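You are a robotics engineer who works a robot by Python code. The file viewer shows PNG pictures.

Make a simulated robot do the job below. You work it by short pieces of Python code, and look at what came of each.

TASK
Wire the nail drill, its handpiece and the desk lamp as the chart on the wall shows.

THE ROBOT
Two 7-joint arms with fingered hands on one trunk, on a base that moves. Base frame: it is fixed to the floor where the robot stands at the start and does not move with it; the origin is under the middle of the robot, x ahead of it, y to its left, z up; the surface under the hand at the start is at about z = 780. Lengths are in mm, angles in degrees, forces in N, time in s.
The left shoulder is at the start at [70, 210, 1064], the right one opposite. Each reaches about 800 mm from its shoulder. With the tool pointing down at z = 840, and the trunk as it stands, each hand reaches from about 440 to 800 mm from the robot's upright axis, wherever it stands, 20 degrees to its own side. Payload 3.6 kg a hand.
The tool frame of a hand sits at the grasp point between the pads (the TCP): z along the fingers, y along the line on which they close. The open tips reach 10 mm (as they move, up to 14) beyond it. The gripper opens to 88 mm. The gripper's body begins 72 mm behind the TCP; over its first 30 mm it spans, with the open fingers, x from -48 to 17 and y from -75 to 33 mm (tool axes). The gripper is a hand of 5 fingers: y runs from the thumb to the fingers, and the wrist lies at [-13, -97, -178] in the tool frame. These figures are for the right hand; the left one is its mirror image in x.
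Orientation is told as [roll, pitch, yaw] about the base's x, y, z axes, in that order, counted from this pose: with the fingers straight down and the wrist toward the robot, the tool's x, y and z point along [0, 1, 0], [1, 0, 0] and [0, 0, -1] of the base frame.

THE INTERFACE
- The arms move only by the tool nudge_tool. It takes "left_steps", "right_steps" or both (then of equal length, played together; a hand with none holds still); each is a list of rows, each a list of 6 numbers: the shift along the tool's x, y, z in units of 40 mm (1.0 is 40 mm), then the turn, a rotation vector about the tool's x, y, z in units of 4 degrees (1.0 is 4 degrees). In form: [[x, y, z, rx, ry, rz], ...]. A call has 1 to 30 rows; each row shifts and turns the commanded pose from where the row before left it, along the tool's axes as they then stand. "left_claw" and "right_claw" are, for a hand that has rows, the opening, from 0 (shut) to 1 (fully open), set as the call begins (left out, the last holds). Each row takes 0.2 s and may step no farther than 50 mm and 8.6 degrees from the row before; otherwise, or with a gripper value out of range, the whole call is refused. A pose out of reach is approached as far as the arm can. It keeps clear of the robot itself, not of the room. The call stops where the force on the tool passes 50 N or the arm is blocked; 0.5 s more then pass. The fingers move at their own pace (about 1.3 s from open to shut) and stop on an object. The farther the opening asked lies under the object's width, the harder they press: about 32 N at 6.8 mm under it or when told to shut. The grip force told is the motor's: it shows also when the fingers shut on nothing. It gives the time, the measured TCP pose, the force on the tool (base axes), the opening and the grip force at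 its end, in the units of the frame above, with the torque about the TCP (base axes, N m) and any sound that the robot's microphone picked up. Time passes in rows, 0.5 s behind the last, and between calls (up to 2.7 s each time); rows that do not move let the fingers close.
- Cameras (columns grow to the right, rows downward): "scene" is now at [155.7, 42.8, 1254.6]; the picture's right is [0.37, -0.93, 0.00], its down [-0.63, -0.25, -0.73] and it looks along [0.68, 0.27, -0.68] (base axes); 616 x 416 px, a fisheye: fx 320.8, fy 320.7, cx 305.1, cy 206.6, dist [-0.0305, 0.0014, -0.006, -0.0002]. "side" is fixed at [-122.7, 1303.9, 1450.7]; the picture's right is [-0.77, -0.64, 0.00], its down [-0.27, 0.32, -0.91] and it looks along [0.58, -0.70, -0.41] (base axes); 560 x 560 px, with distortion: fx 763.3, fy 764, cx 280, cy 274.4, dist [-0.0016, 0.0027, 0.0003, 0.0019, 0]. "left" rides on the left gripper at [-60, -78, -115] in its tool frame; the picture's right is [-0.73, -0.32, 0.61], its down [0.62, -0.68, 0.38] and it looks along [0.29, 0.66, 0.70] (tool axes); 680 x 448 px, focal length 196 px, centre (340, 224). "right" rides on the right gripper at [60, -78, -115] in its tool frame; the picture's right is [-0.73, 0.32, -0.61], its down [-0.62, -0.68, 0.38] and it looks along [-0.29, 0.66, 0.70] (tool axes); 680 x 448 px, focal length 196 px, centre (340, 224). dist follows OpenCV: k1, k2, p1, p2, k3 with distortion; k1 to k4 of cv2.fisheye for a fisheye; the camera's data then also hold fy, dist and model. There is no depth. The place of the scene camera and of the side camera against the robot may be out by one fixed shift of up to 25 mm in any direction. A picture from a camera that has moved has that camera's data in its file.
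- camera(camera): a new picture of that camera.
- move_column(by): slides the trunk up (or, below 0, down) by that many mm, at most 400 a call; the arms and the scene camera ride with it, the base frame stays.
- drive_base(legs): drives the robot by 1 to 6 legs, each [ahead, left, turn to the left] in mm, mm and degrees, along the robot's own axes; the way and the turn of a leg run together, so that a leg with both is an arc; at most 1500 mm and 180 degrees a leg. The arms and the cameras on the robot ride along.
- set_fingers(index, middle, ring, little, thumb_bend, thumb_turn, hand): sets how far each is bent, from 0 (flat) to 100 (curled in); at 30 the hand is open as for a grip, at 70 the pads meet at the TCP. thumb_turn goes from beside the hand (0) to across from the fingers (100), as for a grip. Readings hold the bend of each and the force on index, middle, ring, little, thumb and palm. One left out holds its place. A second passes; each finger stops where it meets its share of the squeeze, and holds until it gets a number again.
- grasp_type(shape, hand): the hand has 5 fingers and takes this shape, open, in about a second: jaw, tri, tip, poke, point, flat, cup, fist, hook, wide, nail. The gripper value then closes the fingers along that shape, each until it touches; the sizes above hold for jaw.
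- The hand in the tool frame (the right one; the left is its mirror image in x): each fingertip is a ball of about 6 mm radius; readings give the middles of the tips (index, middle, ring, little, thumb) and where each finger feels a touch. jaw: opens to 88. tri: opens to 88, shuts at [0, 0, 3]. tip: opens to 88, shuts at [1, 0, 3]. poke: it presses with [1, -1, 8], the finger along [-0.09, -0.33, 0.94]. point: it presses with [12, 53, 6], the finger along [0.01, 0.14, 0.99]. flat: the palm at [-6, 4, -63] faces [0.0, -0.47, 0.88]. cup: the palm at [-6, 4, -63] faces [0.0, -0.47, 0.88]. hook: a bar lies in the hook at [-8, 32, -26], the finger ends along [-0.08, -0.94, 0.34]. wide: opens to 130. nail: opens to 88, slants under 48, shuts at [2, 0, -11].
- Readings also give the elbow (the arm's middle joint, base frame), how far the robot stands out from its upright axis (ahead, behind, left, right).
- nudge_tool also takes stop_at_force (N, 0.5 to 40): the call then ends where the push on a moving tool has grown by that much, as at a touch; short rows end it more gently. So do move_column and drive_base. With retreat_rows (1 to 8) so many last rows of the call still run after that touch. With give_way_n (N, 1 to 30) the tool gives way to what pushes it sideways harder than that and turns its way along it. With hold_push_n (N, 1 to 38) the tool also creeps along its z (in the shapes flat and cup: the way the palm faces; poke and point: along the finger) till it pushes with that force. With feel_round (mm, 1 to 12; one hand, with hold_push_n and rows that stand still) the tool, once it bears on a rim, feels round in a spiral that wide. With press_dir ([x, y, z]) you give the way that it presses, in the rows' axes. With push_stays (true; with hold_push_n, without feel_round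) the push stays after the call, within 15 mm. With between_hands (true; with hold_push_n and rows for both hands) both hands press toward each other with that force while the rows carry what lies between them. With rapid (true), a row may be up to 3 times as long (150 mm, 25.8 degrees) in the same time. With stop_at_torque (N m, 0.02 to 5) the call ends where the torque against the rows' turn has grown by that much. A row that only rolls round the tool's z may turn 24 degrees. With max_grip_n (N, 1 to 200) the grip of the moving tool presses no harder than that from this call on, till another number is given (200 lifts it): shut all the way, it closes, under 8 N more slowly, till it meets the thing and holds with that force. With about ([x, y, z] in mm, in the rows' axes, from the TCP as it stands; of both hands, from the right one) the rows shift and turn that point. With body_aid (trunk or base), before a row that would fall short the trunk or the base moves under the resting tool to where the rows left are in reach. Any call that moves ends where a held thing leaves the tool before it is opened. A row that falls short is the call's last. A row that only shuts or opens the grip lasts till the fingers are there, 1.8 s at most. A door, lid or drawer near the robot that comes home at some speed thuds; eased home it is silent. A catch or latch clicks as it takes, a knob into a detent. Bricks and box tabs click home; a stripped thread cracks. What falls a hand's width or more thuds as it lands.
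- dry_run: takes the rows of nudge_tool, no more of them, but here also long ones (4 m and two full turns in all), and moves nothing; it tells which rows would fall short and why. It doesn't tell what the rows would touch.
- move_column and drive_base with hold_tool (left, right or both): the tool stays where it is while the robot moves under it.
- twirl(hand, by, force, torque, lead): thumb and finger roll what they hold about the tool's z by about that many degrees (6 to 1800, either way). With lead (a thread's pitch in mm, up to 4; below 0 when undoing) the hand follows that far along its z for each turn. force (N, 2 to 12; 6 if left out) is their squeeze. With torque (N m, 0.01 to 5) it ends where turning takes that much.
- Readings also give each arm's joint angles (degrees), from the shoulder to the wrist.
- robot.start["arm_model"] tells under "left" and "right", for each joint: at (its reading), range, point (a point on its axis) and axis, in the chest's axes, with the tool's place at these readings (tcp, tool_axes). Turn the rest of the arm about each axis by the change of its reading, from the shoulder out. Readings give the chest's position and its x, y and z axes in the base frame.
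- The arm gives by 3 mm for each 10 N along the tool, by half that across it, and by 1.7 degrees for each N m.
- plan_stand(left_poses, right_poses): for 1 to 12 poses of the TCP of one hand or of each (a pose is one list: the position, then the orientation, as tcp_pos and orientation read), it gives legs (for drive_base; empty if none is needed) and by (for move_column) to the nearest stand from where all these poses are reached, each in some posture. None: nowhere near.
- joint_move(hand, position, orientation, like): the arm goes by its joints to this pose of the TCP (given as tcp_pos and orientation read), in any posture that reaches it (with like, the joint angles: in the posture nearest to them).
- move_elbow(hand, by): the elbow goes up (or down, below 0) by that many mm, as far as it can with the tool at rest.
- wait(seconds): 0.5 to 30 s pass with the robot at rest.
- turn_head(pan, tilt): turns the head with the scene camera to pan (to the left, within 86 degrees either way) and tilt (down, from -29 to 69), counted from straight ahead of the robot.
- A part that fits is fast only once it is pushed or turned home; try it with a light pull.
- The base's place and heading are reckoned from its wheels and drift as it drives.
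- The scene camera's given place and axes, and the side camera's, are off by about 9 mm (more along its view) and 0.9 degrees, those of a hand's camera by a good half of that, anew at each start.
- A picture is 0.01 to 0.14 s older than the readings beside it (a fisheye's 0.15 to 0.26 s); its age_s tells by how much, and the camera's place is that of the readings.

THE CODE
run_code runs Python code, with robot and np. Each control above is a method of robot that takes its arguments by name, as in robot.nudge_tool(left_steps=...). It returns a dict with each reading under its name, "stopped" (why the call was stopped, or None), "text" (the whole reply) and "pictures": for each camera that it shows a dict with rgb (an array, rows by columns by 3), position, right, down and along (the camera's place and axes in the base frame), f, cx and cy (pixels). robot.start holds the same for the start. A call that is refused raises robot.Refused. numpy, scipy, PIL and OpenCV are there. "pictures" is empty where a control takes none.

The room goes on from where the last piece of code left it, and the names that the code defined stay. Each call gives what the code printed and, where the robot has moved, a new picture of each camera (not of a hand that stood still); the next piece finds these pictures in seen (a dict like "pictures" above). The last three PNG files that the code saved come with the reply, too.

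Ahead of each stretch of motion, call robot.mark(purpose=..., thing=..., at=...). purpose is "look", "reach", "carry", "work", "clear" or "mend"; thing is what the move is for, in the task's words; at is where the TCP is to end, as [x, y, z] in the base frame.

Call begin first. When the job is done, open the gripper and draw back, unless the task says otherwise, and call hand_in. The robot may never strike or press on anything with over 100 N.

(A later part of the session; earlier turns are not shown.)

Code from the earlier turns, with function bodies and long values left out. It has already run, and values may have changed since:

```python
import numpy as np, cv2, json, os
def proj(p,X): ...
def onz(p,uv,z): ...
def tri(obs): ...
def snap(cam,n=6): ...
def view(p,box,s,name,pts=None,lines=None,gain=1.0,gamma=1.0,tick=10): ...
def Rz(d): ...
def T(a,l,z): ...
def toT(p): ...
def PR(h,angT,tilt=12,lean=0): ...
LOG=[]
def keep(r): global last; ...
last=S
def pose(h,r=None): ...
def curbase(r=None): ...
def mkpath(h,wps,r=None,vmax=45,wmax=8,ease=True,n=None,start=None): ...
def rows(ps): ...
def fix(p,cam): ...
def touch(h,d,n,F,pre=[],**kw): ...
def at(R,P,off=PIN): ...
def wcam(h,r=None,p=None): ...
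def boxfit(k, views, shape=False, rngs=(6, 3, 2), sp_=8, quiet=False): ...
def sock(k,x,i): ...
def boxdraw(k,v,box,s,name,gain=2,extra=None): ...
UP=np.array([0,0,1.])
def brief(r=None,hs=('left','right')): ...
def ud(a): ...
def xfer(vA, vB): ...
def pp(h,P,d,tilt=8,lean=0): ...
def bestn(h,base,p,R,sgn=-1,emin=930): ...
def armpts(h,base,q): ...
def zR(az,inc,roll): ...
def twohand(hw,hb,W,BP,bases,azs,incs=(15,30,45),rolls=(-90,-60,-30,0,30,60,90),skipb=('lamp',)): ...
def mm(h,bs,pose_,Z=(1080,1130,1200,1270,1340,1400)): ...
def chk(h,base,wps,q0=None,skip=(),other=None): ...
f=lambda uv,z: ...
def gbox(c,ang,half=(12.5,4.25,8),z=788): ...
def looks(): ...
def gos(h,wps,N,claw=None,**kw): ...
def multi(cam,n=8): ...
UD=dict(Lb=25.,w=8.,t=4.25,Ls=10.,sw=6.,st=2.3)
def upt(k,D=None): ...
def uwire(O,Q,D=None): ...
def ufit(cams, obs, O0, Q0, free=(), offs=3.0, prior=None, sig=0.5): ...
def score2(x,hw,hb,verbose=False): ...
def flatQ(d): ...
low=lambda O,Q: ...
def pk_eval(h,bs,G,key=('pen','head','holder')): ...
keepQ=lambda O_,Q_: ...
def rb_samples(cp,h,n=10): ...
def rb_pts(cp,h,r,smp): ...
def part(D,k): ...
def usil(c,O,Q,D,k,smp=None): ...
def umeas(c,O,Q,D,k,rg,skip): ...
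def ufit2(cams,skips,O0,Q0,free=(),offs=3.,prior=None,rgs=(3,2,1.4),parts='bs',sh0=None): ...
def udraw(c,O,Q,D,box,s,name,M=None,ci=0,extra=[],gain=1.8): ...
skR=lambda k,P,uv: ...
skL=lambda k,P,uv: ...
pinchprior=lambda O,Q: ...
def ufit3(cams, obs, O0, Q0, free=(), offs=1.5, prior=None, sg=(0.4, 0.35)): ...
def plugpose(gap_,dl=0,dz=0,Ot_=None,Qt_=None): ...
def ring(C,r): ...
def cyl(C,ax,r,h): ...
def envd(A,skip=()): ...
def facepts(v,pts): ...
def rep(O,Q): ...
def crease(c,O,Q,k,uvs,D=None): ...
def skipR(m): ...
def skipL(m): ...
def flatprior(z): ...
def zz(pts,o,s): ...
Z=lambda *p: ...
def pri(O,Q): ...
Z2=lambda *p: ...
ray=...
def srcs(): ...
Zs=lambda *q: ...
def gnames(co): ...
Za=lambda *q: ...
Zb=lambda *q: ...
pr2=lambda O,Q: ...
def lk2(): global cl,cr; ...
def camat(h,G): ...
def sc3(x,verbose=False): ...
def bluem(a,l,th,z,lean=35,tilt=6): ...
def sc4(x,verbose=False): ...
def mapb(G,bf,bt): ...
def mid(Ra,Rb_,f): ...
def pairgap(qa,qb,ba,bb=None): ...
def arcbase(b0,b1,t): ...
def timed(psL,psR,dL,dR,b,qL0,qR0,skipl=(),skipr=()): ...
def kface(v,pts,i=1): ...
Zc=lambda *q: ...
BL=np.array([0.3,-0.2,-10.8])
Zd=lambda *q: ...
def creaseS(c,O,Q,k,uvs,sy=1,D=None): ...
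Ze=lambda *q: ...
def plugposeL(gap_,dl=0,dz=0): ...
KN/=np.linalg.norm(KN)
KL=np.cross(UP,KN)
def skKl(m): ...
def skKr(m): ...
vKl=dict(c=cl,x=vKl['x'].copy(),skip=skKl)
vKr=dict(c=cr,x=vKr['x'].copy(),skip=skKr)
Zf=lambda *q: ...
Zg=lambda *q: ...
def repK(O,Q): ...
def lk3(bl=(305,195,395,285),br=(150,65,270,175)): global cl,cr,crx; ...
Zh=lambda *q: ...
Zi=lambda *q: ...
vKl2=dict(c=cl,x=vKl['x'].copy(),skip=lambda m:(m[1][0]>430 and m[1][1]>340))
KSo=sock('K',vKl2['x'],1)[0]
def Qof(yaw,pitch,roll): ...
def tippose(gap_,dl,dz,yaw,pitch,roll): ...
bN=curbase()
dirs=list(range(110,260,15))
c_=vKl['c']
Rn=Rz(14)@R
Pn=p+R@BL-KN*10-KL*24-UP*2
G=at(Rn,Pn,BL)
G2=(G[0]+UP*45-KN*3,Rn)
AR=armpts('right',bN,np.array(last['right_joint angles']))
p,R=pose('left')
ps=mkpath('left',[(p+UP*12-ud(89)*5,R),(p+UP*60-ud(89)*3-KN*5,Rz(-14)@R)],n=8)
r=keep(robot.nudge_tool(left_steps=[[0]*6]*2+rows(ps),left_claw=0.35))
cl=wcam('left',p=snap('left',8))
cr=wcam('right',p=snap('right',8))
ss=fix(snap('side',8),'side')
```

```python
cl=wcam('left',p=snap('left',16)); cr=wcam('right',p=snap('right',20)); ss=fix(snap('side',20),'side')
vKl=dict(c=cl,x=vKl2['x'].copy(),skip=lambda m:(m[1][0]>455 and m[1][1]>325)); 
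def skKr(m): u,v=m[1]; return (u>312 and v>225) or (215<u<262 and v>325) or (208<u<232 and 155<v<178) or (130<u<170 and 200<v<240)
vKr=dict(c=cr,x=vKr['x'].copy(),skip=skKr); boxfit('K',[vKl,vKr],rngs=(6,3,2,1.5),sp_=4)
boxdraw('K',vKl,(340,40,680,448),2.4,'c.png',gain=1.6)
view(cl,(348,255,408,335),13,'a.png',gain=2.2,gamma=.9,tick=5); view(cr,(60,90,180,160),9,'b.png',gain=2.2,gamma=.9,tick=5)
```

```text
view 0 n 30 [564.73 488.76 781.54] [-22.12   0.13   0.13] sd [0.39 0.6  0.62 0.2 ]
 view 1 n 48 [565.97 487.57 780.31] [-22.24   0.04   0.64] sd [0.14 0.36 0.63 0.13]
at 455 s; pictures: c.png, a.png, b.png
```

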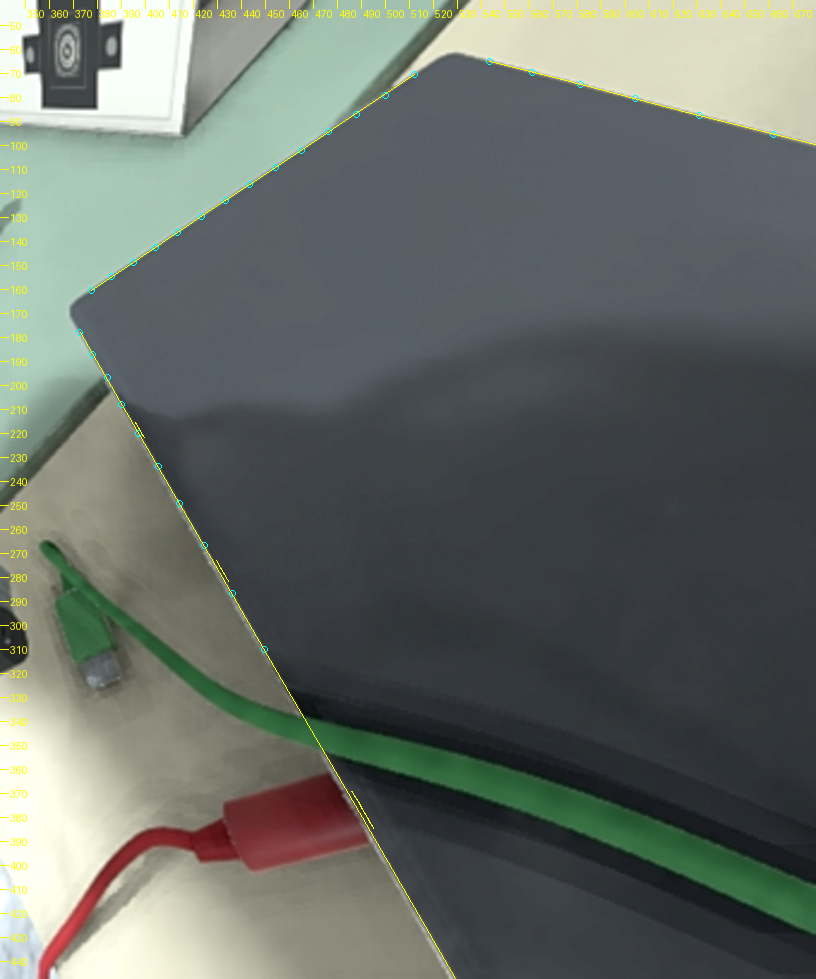

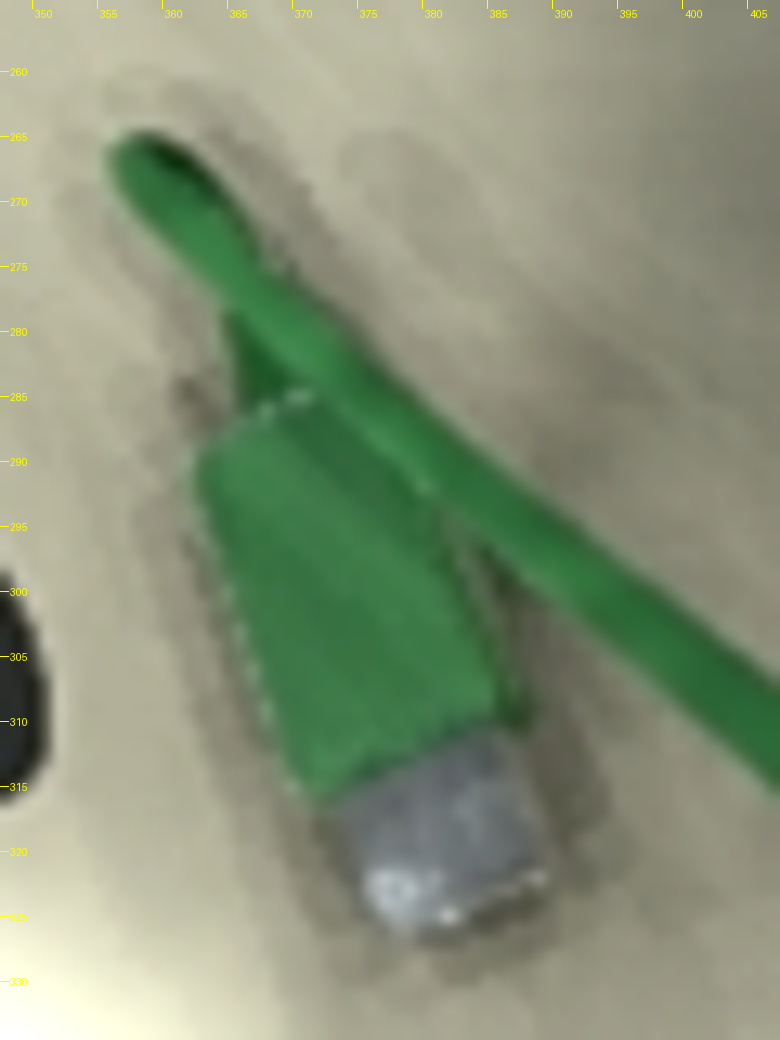

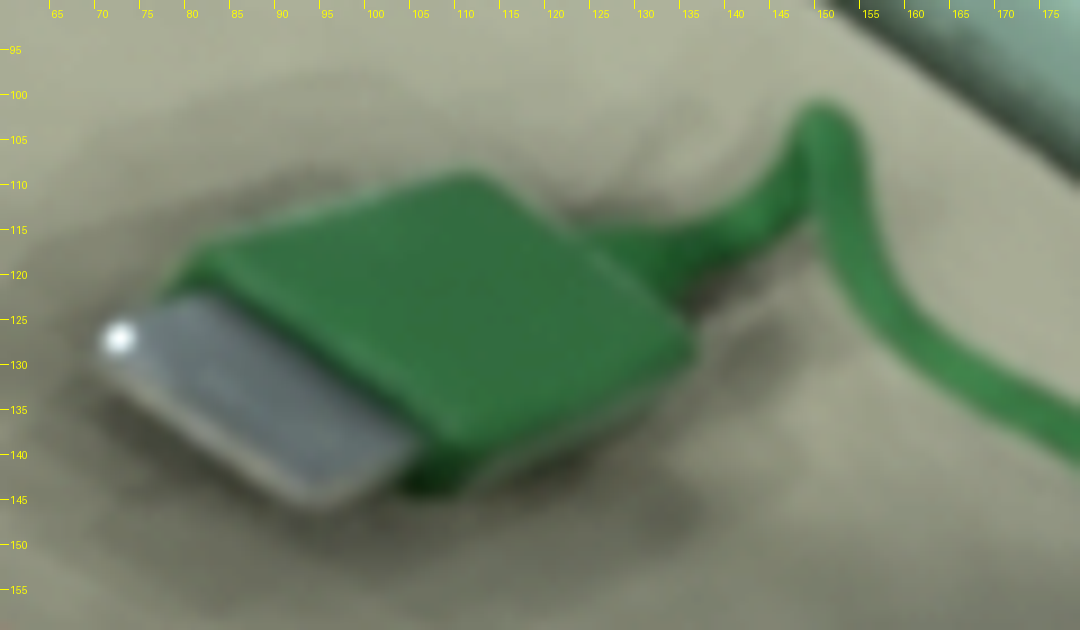

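```python
crx=xfer(vKl,vKr); KSo,KN=sock('K',vKl['x'],1); KN[2]=0; KN/=np.linalg.norm(KN); KL=np.cross(UP,KN)
Zj=lambda *q:zz(q,(348,255),13); Zk=lambda *q:zz(q,(60,90),9); A_=lambda f,x,y:np.array(f((x,y))[0])
oj=[(0,('B',-1,1),A_(Zj,192,462)),(0,('F',-1,1),A_(Zj,296,803)),(0,('F',1,1),A_(Zj,503,715)),(0,('S',-1,1),A_(Zj,382,935)),(0,('S',1,1),A_(Zj,548,880)),
(1,('B',-1,1),A_(Zk,475,163)),(1,('B',1,1),A_(Zk,706,345)),(1,('F',-1,1),A_(Zk,192,242)),(1,('F',1,1),A_(Zk,455,448)),(1,('F',1,-1),A_(Zk,425,502)),(1,('S',-1,1),A_(Zk,103,335)),(1,('S',1,1),A_(Zk,305,495))]
Og,Qg,_,sh=ufit([cl,crx],oj,T(520,510,786),flatQ(258),offs=1.0,sig=.7)
rr_=Og-Qg[:,0]*UD['Lb']; print('rear',toT(rr_).round(1))
cv_=np.array(Zk((690,262),(740,232),(785,195),(805,150),(822,122),(838,165),(848,240),(885,320),(950,378),(1075,440))+[(182.5,139),(197,153),(215,168),(232,180)])
cv_=np.array([np.interp(np.linspace(0,len(cv_)-1,400),np.arange(len(cv_)),cv_[:,i]) for i in(0,1)]).T; c2=dict(crx); c2['position']=crx['position']-sh[0]; CORD=[]
for uv_ in Zj((225,235),(180,170),(140,162),(165,210),(250,300),(370,430),(500,540),(640,650),(770,740))+[(425,326),(445,337),(470,347)]:
    X_=cl['position']+np.linspace(70,200,600)[:,None]*ray(cl,uv_)[0]; d_=np.linalg.norm(proj(c2,X_)[:,None]-cv_[None],axis=2).min(1); X0_=X_[d_.argmin()]; CORD.append(X0_); X_=X0_-rr_
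    print(np.round(uv_),'plug frame: fwd %.0f left %.0f height over desk %.0f'%(X_@Qg[:,0],X_@Qg[:,1],X0_[2]-781.5),toT(X0_).round(),d_.min().round(1))
view(ss,(330,485,385,545),16,'c.png',gain=1.6,tick=5)
```

```text
front T [513.2 510.1 782.8] dir -110.6 pitch 1.7 wide [ 0.94 -0.35  0.01] roll 0.6 {} shift [[1.5 3.3 0.1]] sd [0.6 0.5 1.6 1.2 1.5 0.5] rms 1.57
rear [521.9 533.2 782.1]
[365. 273.] plug frame: fwd -8 left 6 height over desk 19 [530. 539. 801.] 0.1
[361. 268.] plug frame: fwd -17 left 3 height over desk 14 [531. 549. 796.] 0.1
[358. 267.] plug frame: fwd -18 left 1 height over desk 15 [529. 551. 797.] 0.6
[360. 271.] plug frame: fwd -14 left 1 height over desk 16 [528. 546. 797.] 0.0
[367. 278.] plug frame: fwd -7 left 3 height over desk 11 [527. 539. 792.] 0.0
[376. 288.] plug frame: fwd 15 left 15 height over desk 33 [530. 515. 815.] 0.1
[386. 296.] plug frame: fwd 27 left 22 height over desk 42 [533. 502. 823.] 0.1
[397. 304.] plug frame: fwd 38 left 29 height over desk 53 [536. 489. 835.] 0.1
[407. 311.] plug frame: fwd 46 left 35 height over desk 62 [538. 480. 843.] 0.3
[425 326] plug frame: fwd 57 left 42 height over desk 70 [541. 467. 852.] 0.1
[445 337] plug frame: fwd 65 left 48 height over desk 77 [544. 458. 858.] 0.2
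[470 347] plug frame: fwd 71 left 55 height over desk 83 [549. 450. 864.] 0.3
at 455 s; pictures: c.png
```

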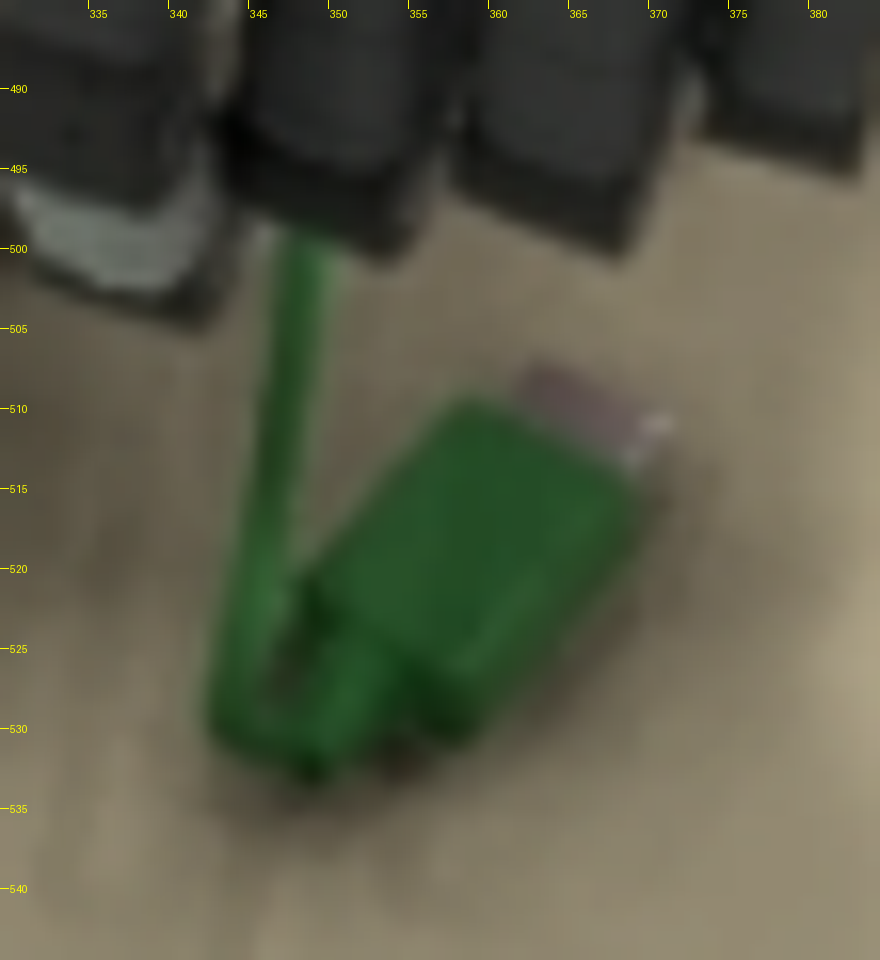

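```python
Rg=PR('left',250,2,0); GP=at(Rg,T(523,530.5,786.5)-ud(250)*6,BL); H_=(GP[0]+UP*34,Rg); p,R=pose('left')
PL=[(p+UP*2-KN*6,mid(R,Rg,.5)),(GP[0]+UP*55-KN*2,mid(R,Rg,.95)),H_]
bN=curbase(); AR=armpts('right',bN,np.array(last['right_joint angles'])); chk('left',bN,[(p,R)]+PL+[GP],q0=np.array(last['left_joint angles']),other=AR); print(toT(GP[0]).round(1))
robot.mark(purpose='mend',thing='green USB plug, grip it anew at the strain relief',at=GP[0].round().tolist())
r=gos('left',PL,22,claw=0.3); brief(r,('right',))
cl=wcam('left',p=snap('left',16)); cr=wcam('right',p=snap('right',20))
view(cl,(300,205,420,315),9,'a.png',gain=2.2,gamma=.9,tick=5); view(cr,(40,40,240,180),5.4,'b.png',gain=2.2,gamma=.9,tick=10)
```

```text
margin 15 end q [ 26  52 -67  74  90 -18 -38] {'pack': (11, 1.0), 'desk': (-1, 1.0), 'other': (24, 0.0)}
[525.  535.4 775.7]
t 460.3 stopped: None base [123.4, 181.3, 39.3] chest [124.5, 183.5, 1329.3]
left T [523.7 536.3 809.8] ori [-1.9, 0.2, 1.8] F [0.0, 0.5, -0.4] M [-0.01, 0.01, 0.03] open 27.5 grip 0.1 
    q [62.2, 55.9, -119.8, 83.2, 2.6, -0.1, 74.3] ff [0.0, 0.0, 0.0, 0.1, 0.0, 0.0]
t 460.3 stopped: None base [123.4, 181.3, 39.3] chest [124.5, 183.5, 1329.3]
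right T [641.7 414.2 872.8] ori [-17.8, -18.5, 82.8] F [-1.7, -0.3, 16.4] M [0.09, 0.02, 0.0] open 0.0 grip 0.0 
    q [56.2, -1.1, -108.7, 66.9, -7.8, -46.3, 78.2] ff [16.8, 0.0, 0.0, 0.0, 0.0, 0.0]
at 460 s; pictures: scene, left, side, a.png, b.png
```

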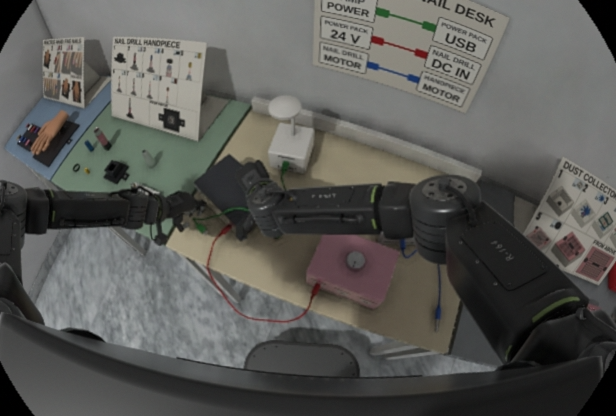

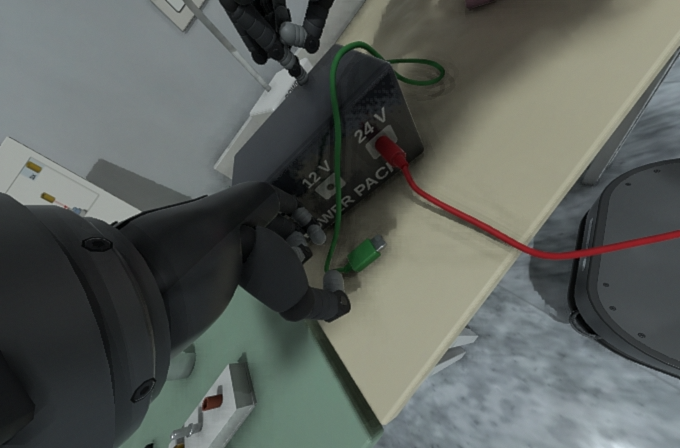

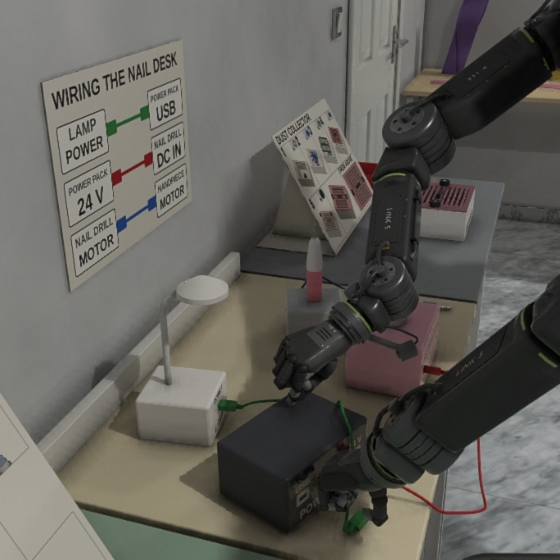

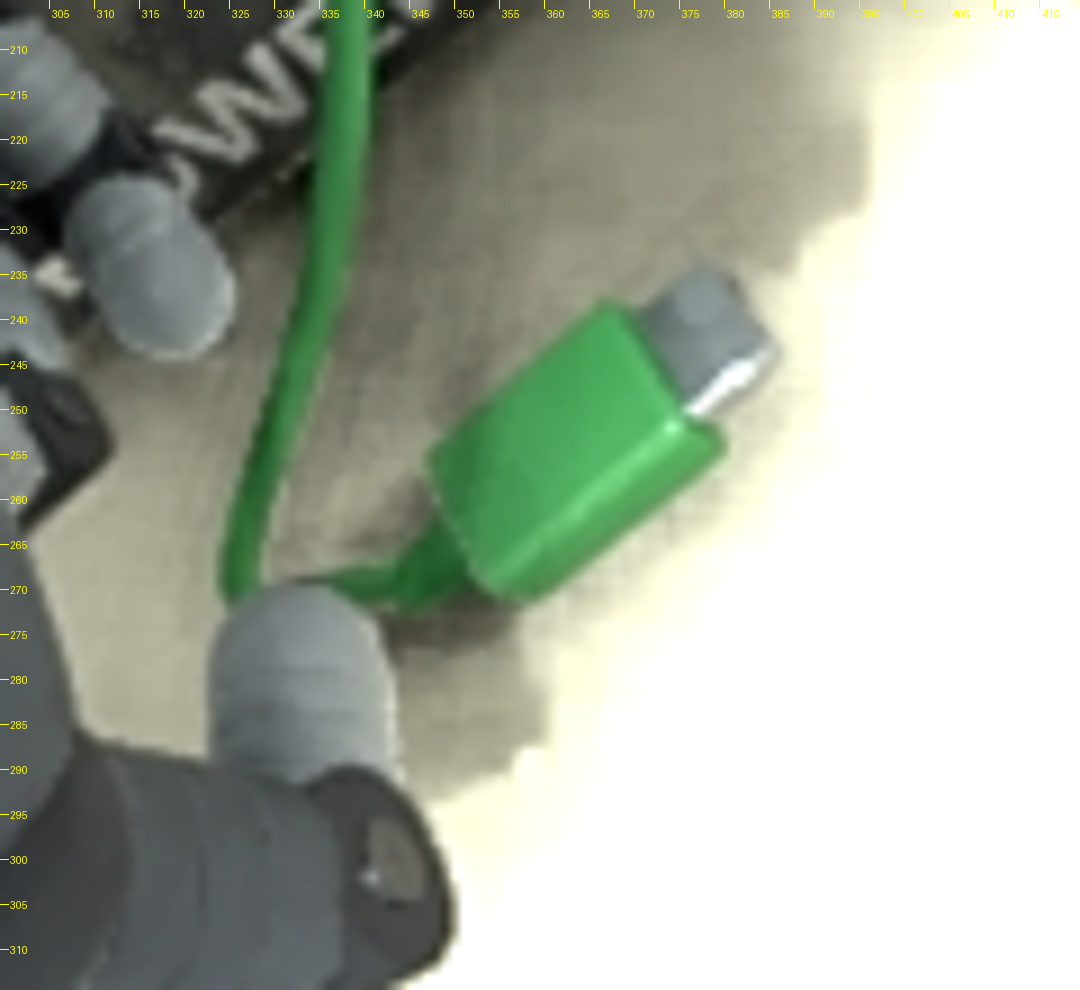

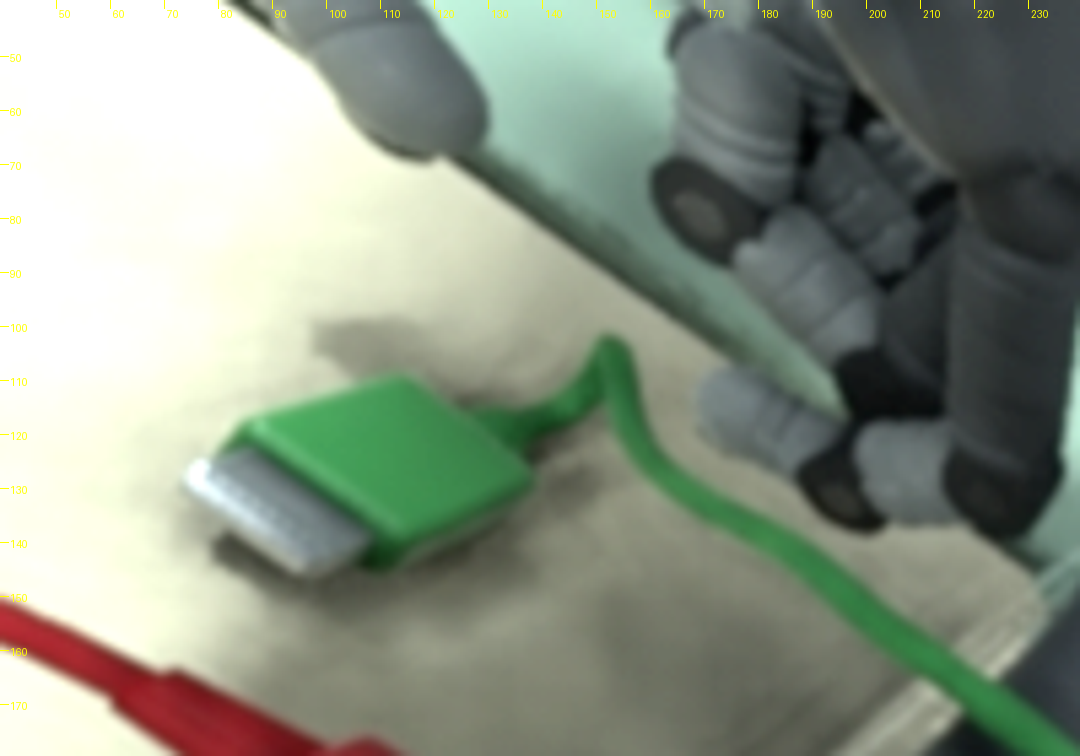

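```python
vKl=dict(c=cl,x=vKl['x'].copy(),skip=lambda m:(m[1][0]<328 and m[1][1]>178) or (270<m[1][0]<312 and m[1][1]<95) or (330<m[1][0]<345 and m[1][1]>200) or (335<m[1][0]<385 and m[1][1]<62) or (395<m[1][0]<415 and 155<m[1][1]<180))
vKr=dict(c=cr,x=vKr['x'].copy(),skip=skKr); boxfit('K',[vKl,vKr],rngs=(6,3,2,1.5),sp_=4); boxdraw('K',vKl,(220,30,440,250),4.5,'c.png',gain=1.8)
crx=xfer(vKl,vKr); Zl=lambda *q:zz(q,(300,205),9); Zm=lambda *q:zz(q,(40,40),5.4); p,R=pose('left')
ol=[(0,'b',(0,1,1),Zl((455,432),(585,312))),(0,'b',(0,-1,-1),Zl((550,592),(705,470))),(0,'b',(1,1,1),Zl((640,325),(680,398))),(0,'b',(1,-1,1),Zl((432,485),(462,560))),(0,'s',(0,1,1),Zl((650,303),(690,270))),(0,'s',(0,-1,-1),Zl((730,413),(768,378))),(0,'s',(1,1,1),Zl((728,280),(770,335))),
(1,'b',(0,-1,1),Zm((270,413),(385,378))),(1,'b',(1,-1,1),Zm((430,393),(520,460))),(1,'b',(0,1,-1),Zm((420,555),(515,505))),(1,'s',(1,1,-1),Zm((200,508),(285,568))),(1,'b',(2,1,-1),Zm((230,435)))]
Og,Qg,Dg,sh=ufit3([cl,crx],ol,T(514,508,786),flatQ(250),offs=1.5,prior=lambda O,Q:creaseS(cl,O,Q,'b',Zl((520,555),(650,450)),-1)/.7)
rr_=Og-Qg[:,0]*UD['Lb']; print('rear',toT(rr_).round(1),'desk',vKl['x'][2].round(1))
udraw(cl,Og,Qg,UD,(300,205,420,315),9,'a.png'); udraw(crx,Og+sh[1],Qg,UD,(40,40,240,180),5.4,'b.png')
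c2=dict(crx); c2['position']=crx['position']-sh[1]
for nm,ul,ur in(('index',Zl((178,302))[0],Zm((735,405))[0]),('thumb',Zl((303,670))[0],Zm((420,100))[0])):
    X_,e_=tri([(cl,ul),(c2,ur)]); print(nm,'tool',(R.T@(X_-p)).round(1),'plug frame',(Qg.T@(X_-rr_)).round(1),e_)
cv_=np.array(Zm((530,420),(575,400),(598,365),(610,345),(622,380),(640,440),(690,495),(780,545),(880,620),(980,700)))
cv_=np.array([np.interp(np.linspace(0,len(cv_)-1,400),np.arange(len(cv_)),cv_[:,i]) for i in(0,1)]).T
for uv_ in Zl((395,583),(345,583),(238,585),(250,500),(290,390),(325,280),(345,150),(352,30)):
    X_=cl['position']+np.linspace(110,220,600)[:,None]*ray(cl,uv_)[0]; d_=np.linalg.norm(proj(c2,X_)[:,None]-cv_[None],axis=2).min(1); print(np.round(uv_),(Qg.T@(X_[d_.argmin()]-rr_)).round(),d_.min().round(1))
```

```text
view 0 n 35 [569.37 490.44 782.22] [-22.65  -0.13  -0.67] sd [0.91 0.41 1.02 0.54]
 view 1 n 48 [566.23 487.19 781.37] [-22.27   0.01   0.73] sd [0.16 0.33 0.59 0.14]
front T [516.2 509.4 789.4] dir -109.1 pitch 4.7 roll -2.3 {} shift [[ 3.6  2.8 -1.4]] sd [1.2 0.5 1.9] sd roll,pitch,yaw [2.1 0.8 0.6]
   res [[0.3, -1.5], [-0.2, 0.2], [1.1, 0.4], [-2.2, -3.0], [0.6, 0.8], [0.1, -0.8], [-0.1, 1.3], [-0.6, -1.9], [2.8, -0.7], [0.1, 0.7], [-0.6, -0.2], [-0.6]]
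rear [524.3 532.7 787.4] desk 782.2
index tool [ -0.5  17.  -11.7] plug frame [ 0.  13.9 34.7] [[0.6, 0.1], [0.8, -0.1]]
thumb tool [  0.8 -19.4 -10.8] plug frame [ -1.9 -22.4  32.6] [[0.1, 0.0], [0.1, 0.0]]
[343. 269.] [-10.   1.   1.] 1.7
[338. 269.] [-13.   2.   5.] 0.1
[326. 270.] [-32.  17.  -4.] 0.0
[327. 260.] [-21.  19.   4.] 0.1
[332. 248.] [ 2.  5. 27.] 0.1
[336. 236.] [11. 10. 29.] 0.0
[338. 221.] [22. 10. 39.] 0.1
[339. 208.] [28. 20. 39.] 0.1
at 460 s; pictures: c.png, a.png, b.png
```

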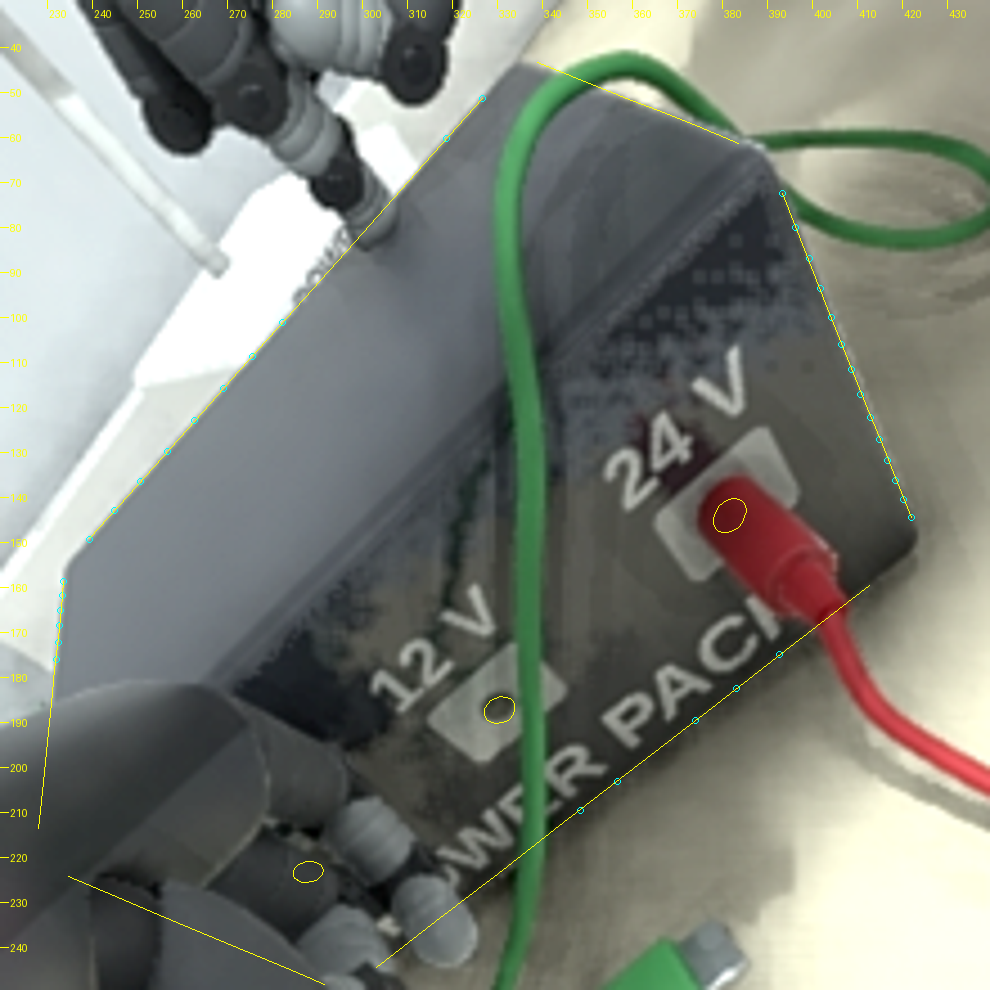

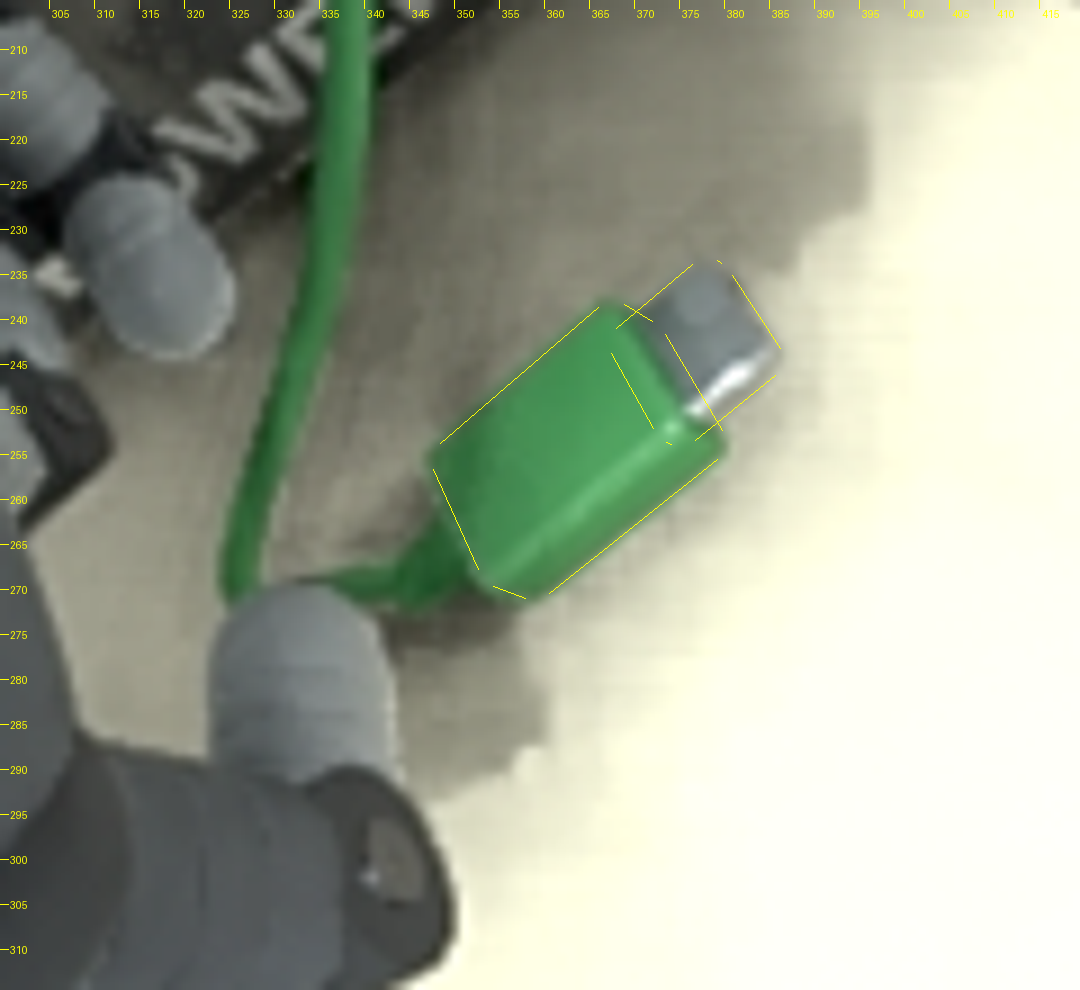

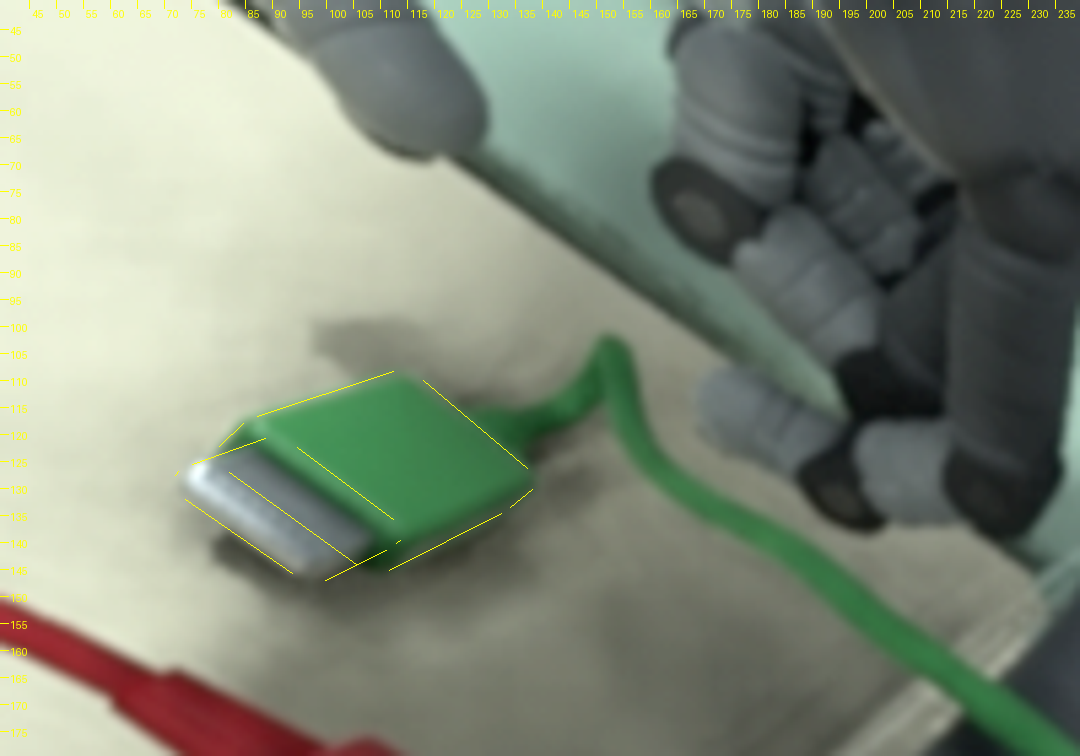

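```python
BL=np.array([0.15,-1.2,-11.2]); Rg=PR('left',251,2,0); GP=at(Rg,rr_*[1,1,0]+UP*787.6-ud(251)*4.6+ud(341)*1.8,BL); print(toT(GP[0]).round(1))
r=gos('left',[(GP[0]+UP*22,Rg),(GP[0]+UP*4,Rg)],7)
r=touch('left',np.r_[(GP[0]-pose('left')[0])[:2],-6.5],7,1.8); print(r.get('left_touch'),r['left_fingertips']); brief(r,('right',))
cl=wcam('left',p=snap('left',16)); cr=wcam('right',p=snap('right',20)); p,R=pose('left'); crx['rgb']=cr['rgb']
udraw(cl,Og,Qg,UD,(295,205,395,295),11,'a.png',gain=2.2); udraw(crx,Og+sh[1],Qg,UD,(40,50,220,190),6,'b.png',gain=2.2)
```

```text
[528.5 535.6 776.4]
t 462.2 stopped: None base [123.4, 181.3, 39.3] chest [124.9, 183.9, 1327.4]
left T [528.4 533.5 780.4] ori [-1.9, 0.0, 2.7] F [0.0, 0.6, 1.0] M [0.0, -0.02, 0.03] open 27.5 grip 0.0 
    q [54.5, 52.2, -113.0, 75.6, 2.1, 1.8, 73.0] ff [0.1, 0.1, 0.0, 0.0, 0.0, 0.0]
t 464.4 stopped: stopped in row 7 (left hand): the force on the tool changed by as much as was asked; the commanded pose now lies on the row's line, as far along as the tool got base [123.4, 181.3, 39.3] chest [125.0, 184.0, 1328.4]
left T [528.8 534.8 774.5] ori [-1.9, 0.1, 2.7] F [-0.4, -0.3, 2.5] M [0.0, -0.05, 0.03] open 27.2 grip 0.1 
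    q [53.1, 51.7, -111.8, 74.1, 2.0, 2.5, 72.6] ff [2.3, 0.1, 0.0, 0.0, 0.1, 0.0]
[[-4.7, 15.9, -4.8], None, None, None, None] [[-1.8, 19.3, -11.1], [7.0, -3.7, -38.6], [20.9, -6.2, -45.7], [31.5, -6.4, -52.3], [-1.3, -19.5, -12.7]]
t 464.4 stopped: stopped in row 7 (left hand): the force on the tool changed by as much as was asked; the commanded pose now lies on the row's line, as far along as the tool got base [123.4, 181.3, 39.3] chest [125.0, 184.0, 1328.4]
right T [641.9 414.7 873.3] ori [-17.8, -18.5, 82.8] F [-0.5, 2.2, 18.3] M [0.14, 0.03, 0.04] open 0.0 grip 0.1 
    q [56.2, -1.2, -108.6, 66.9, -7.8, -46.4, 78.2] ff [17.9, 0.0, 0.0, 0.0, 0.1, 0.0]
at 464 s; pictures: scene, left, side, a.png, b.png
```

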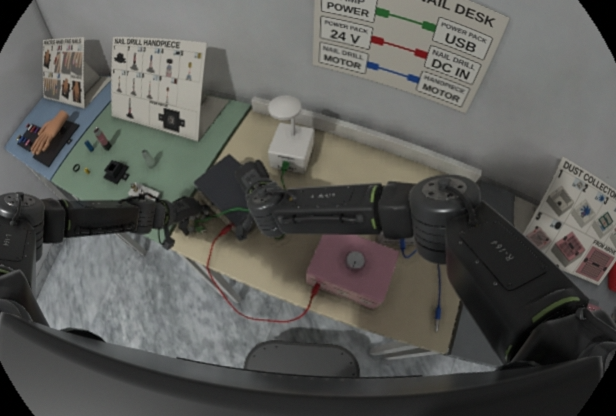

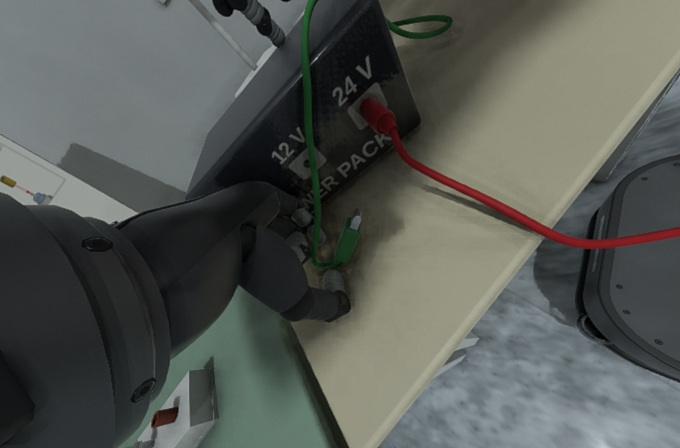

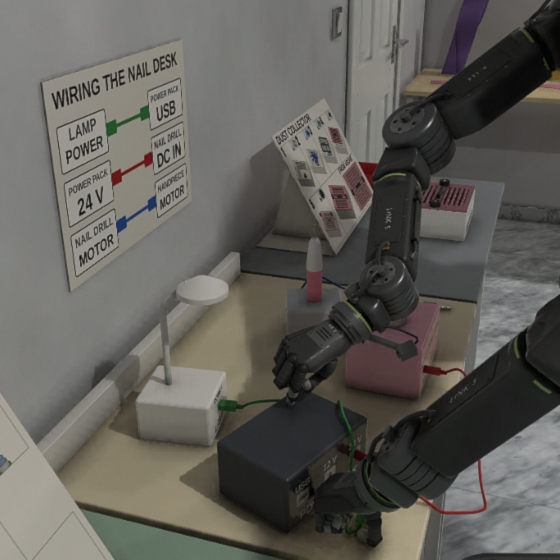

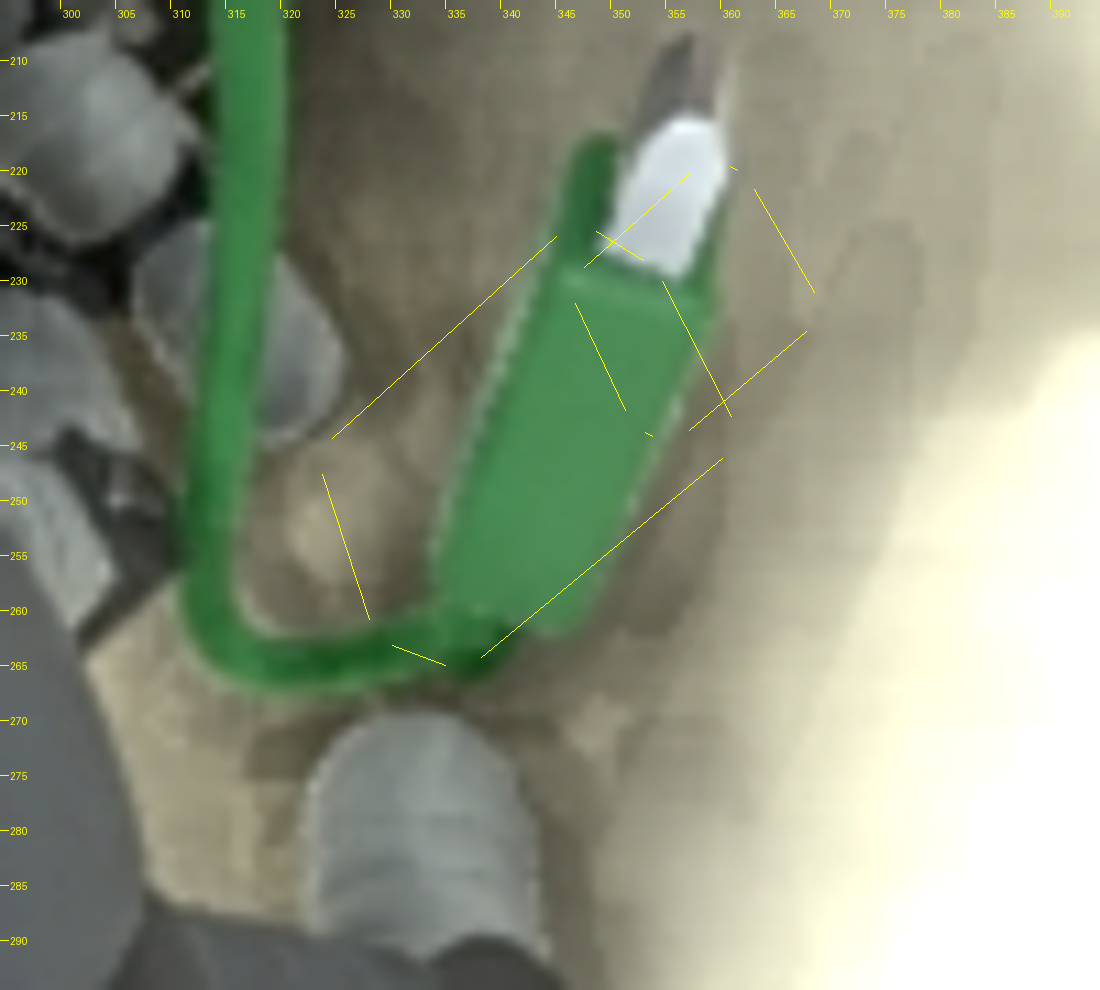

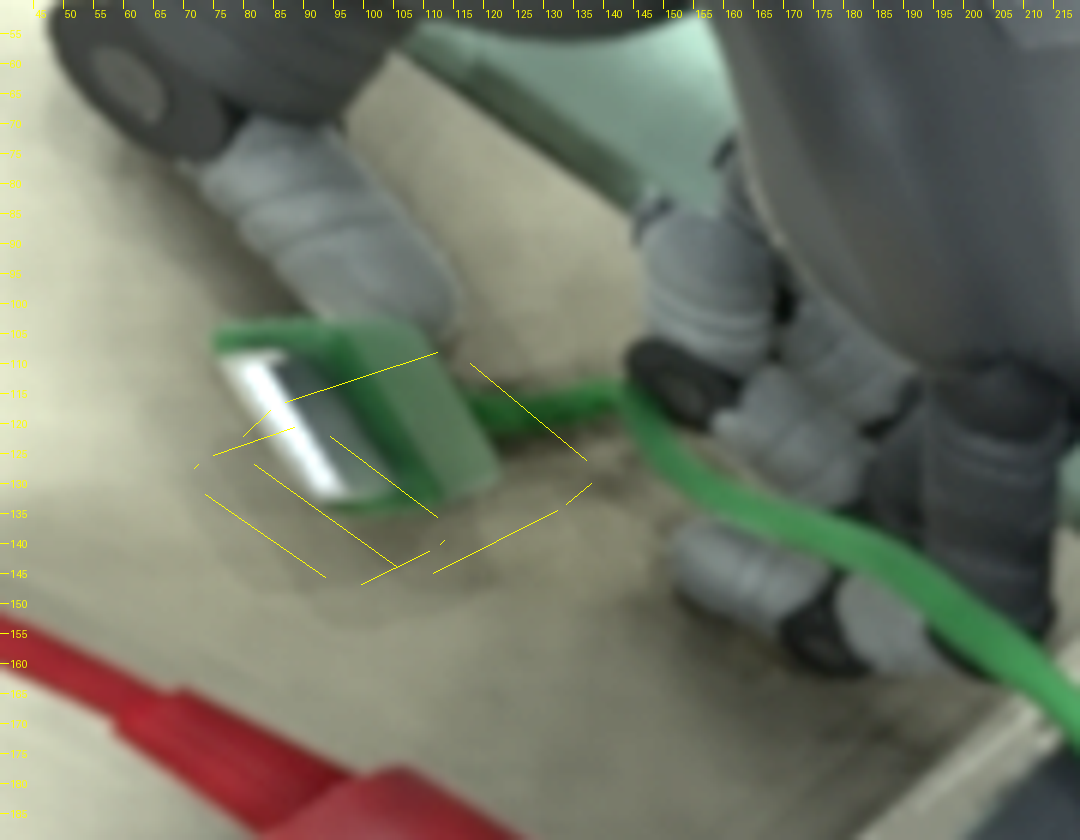

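```python
p,R=pose('left'); r=gos('left',[(p+UP*42,R)],6); print(r['left_fingertips'])
cl=wcam('left',p=snap('left',16)); cr=wcam('right',p=snap('right',20)); crx['rgb']=cr['rgb']
udraw(cl,Og,Qg,UD,(300,205,420,315),9,'a.png',gain=2.2); udraw(crx,Og+sh[1],Qg,UD,(40,50,220,190),6,'b.png',gain=2.2)
```

```text
t 466.5 stopped: None base [123.3, 181.3, 39.3] chest [126.0, 186.9, 1328.7]
left T [528.2 537.2 817.6] ori [-1.9, 0.1, 2.7] F [0.3, -0.3, -0.3] M [-0.01, 0.01, 0.0] open 28.0 grip 0.0 
    q [64.5, 56.1, -121.6, 84.4, 4.0, -0.9, 74.6] ff [0.0, 0.0, 0.0, 0.0, 0.0, 0.0]
[[-0.8, 20.6, -11.5], [7.0, -3.7, -38.6], [20.9, -6.2, -45.7], [31.5, -6.4, -52.3], [-1.3, -19.5, -12.7]]
at 466 s; pictures: scene, left, side, a.png, b.png
```

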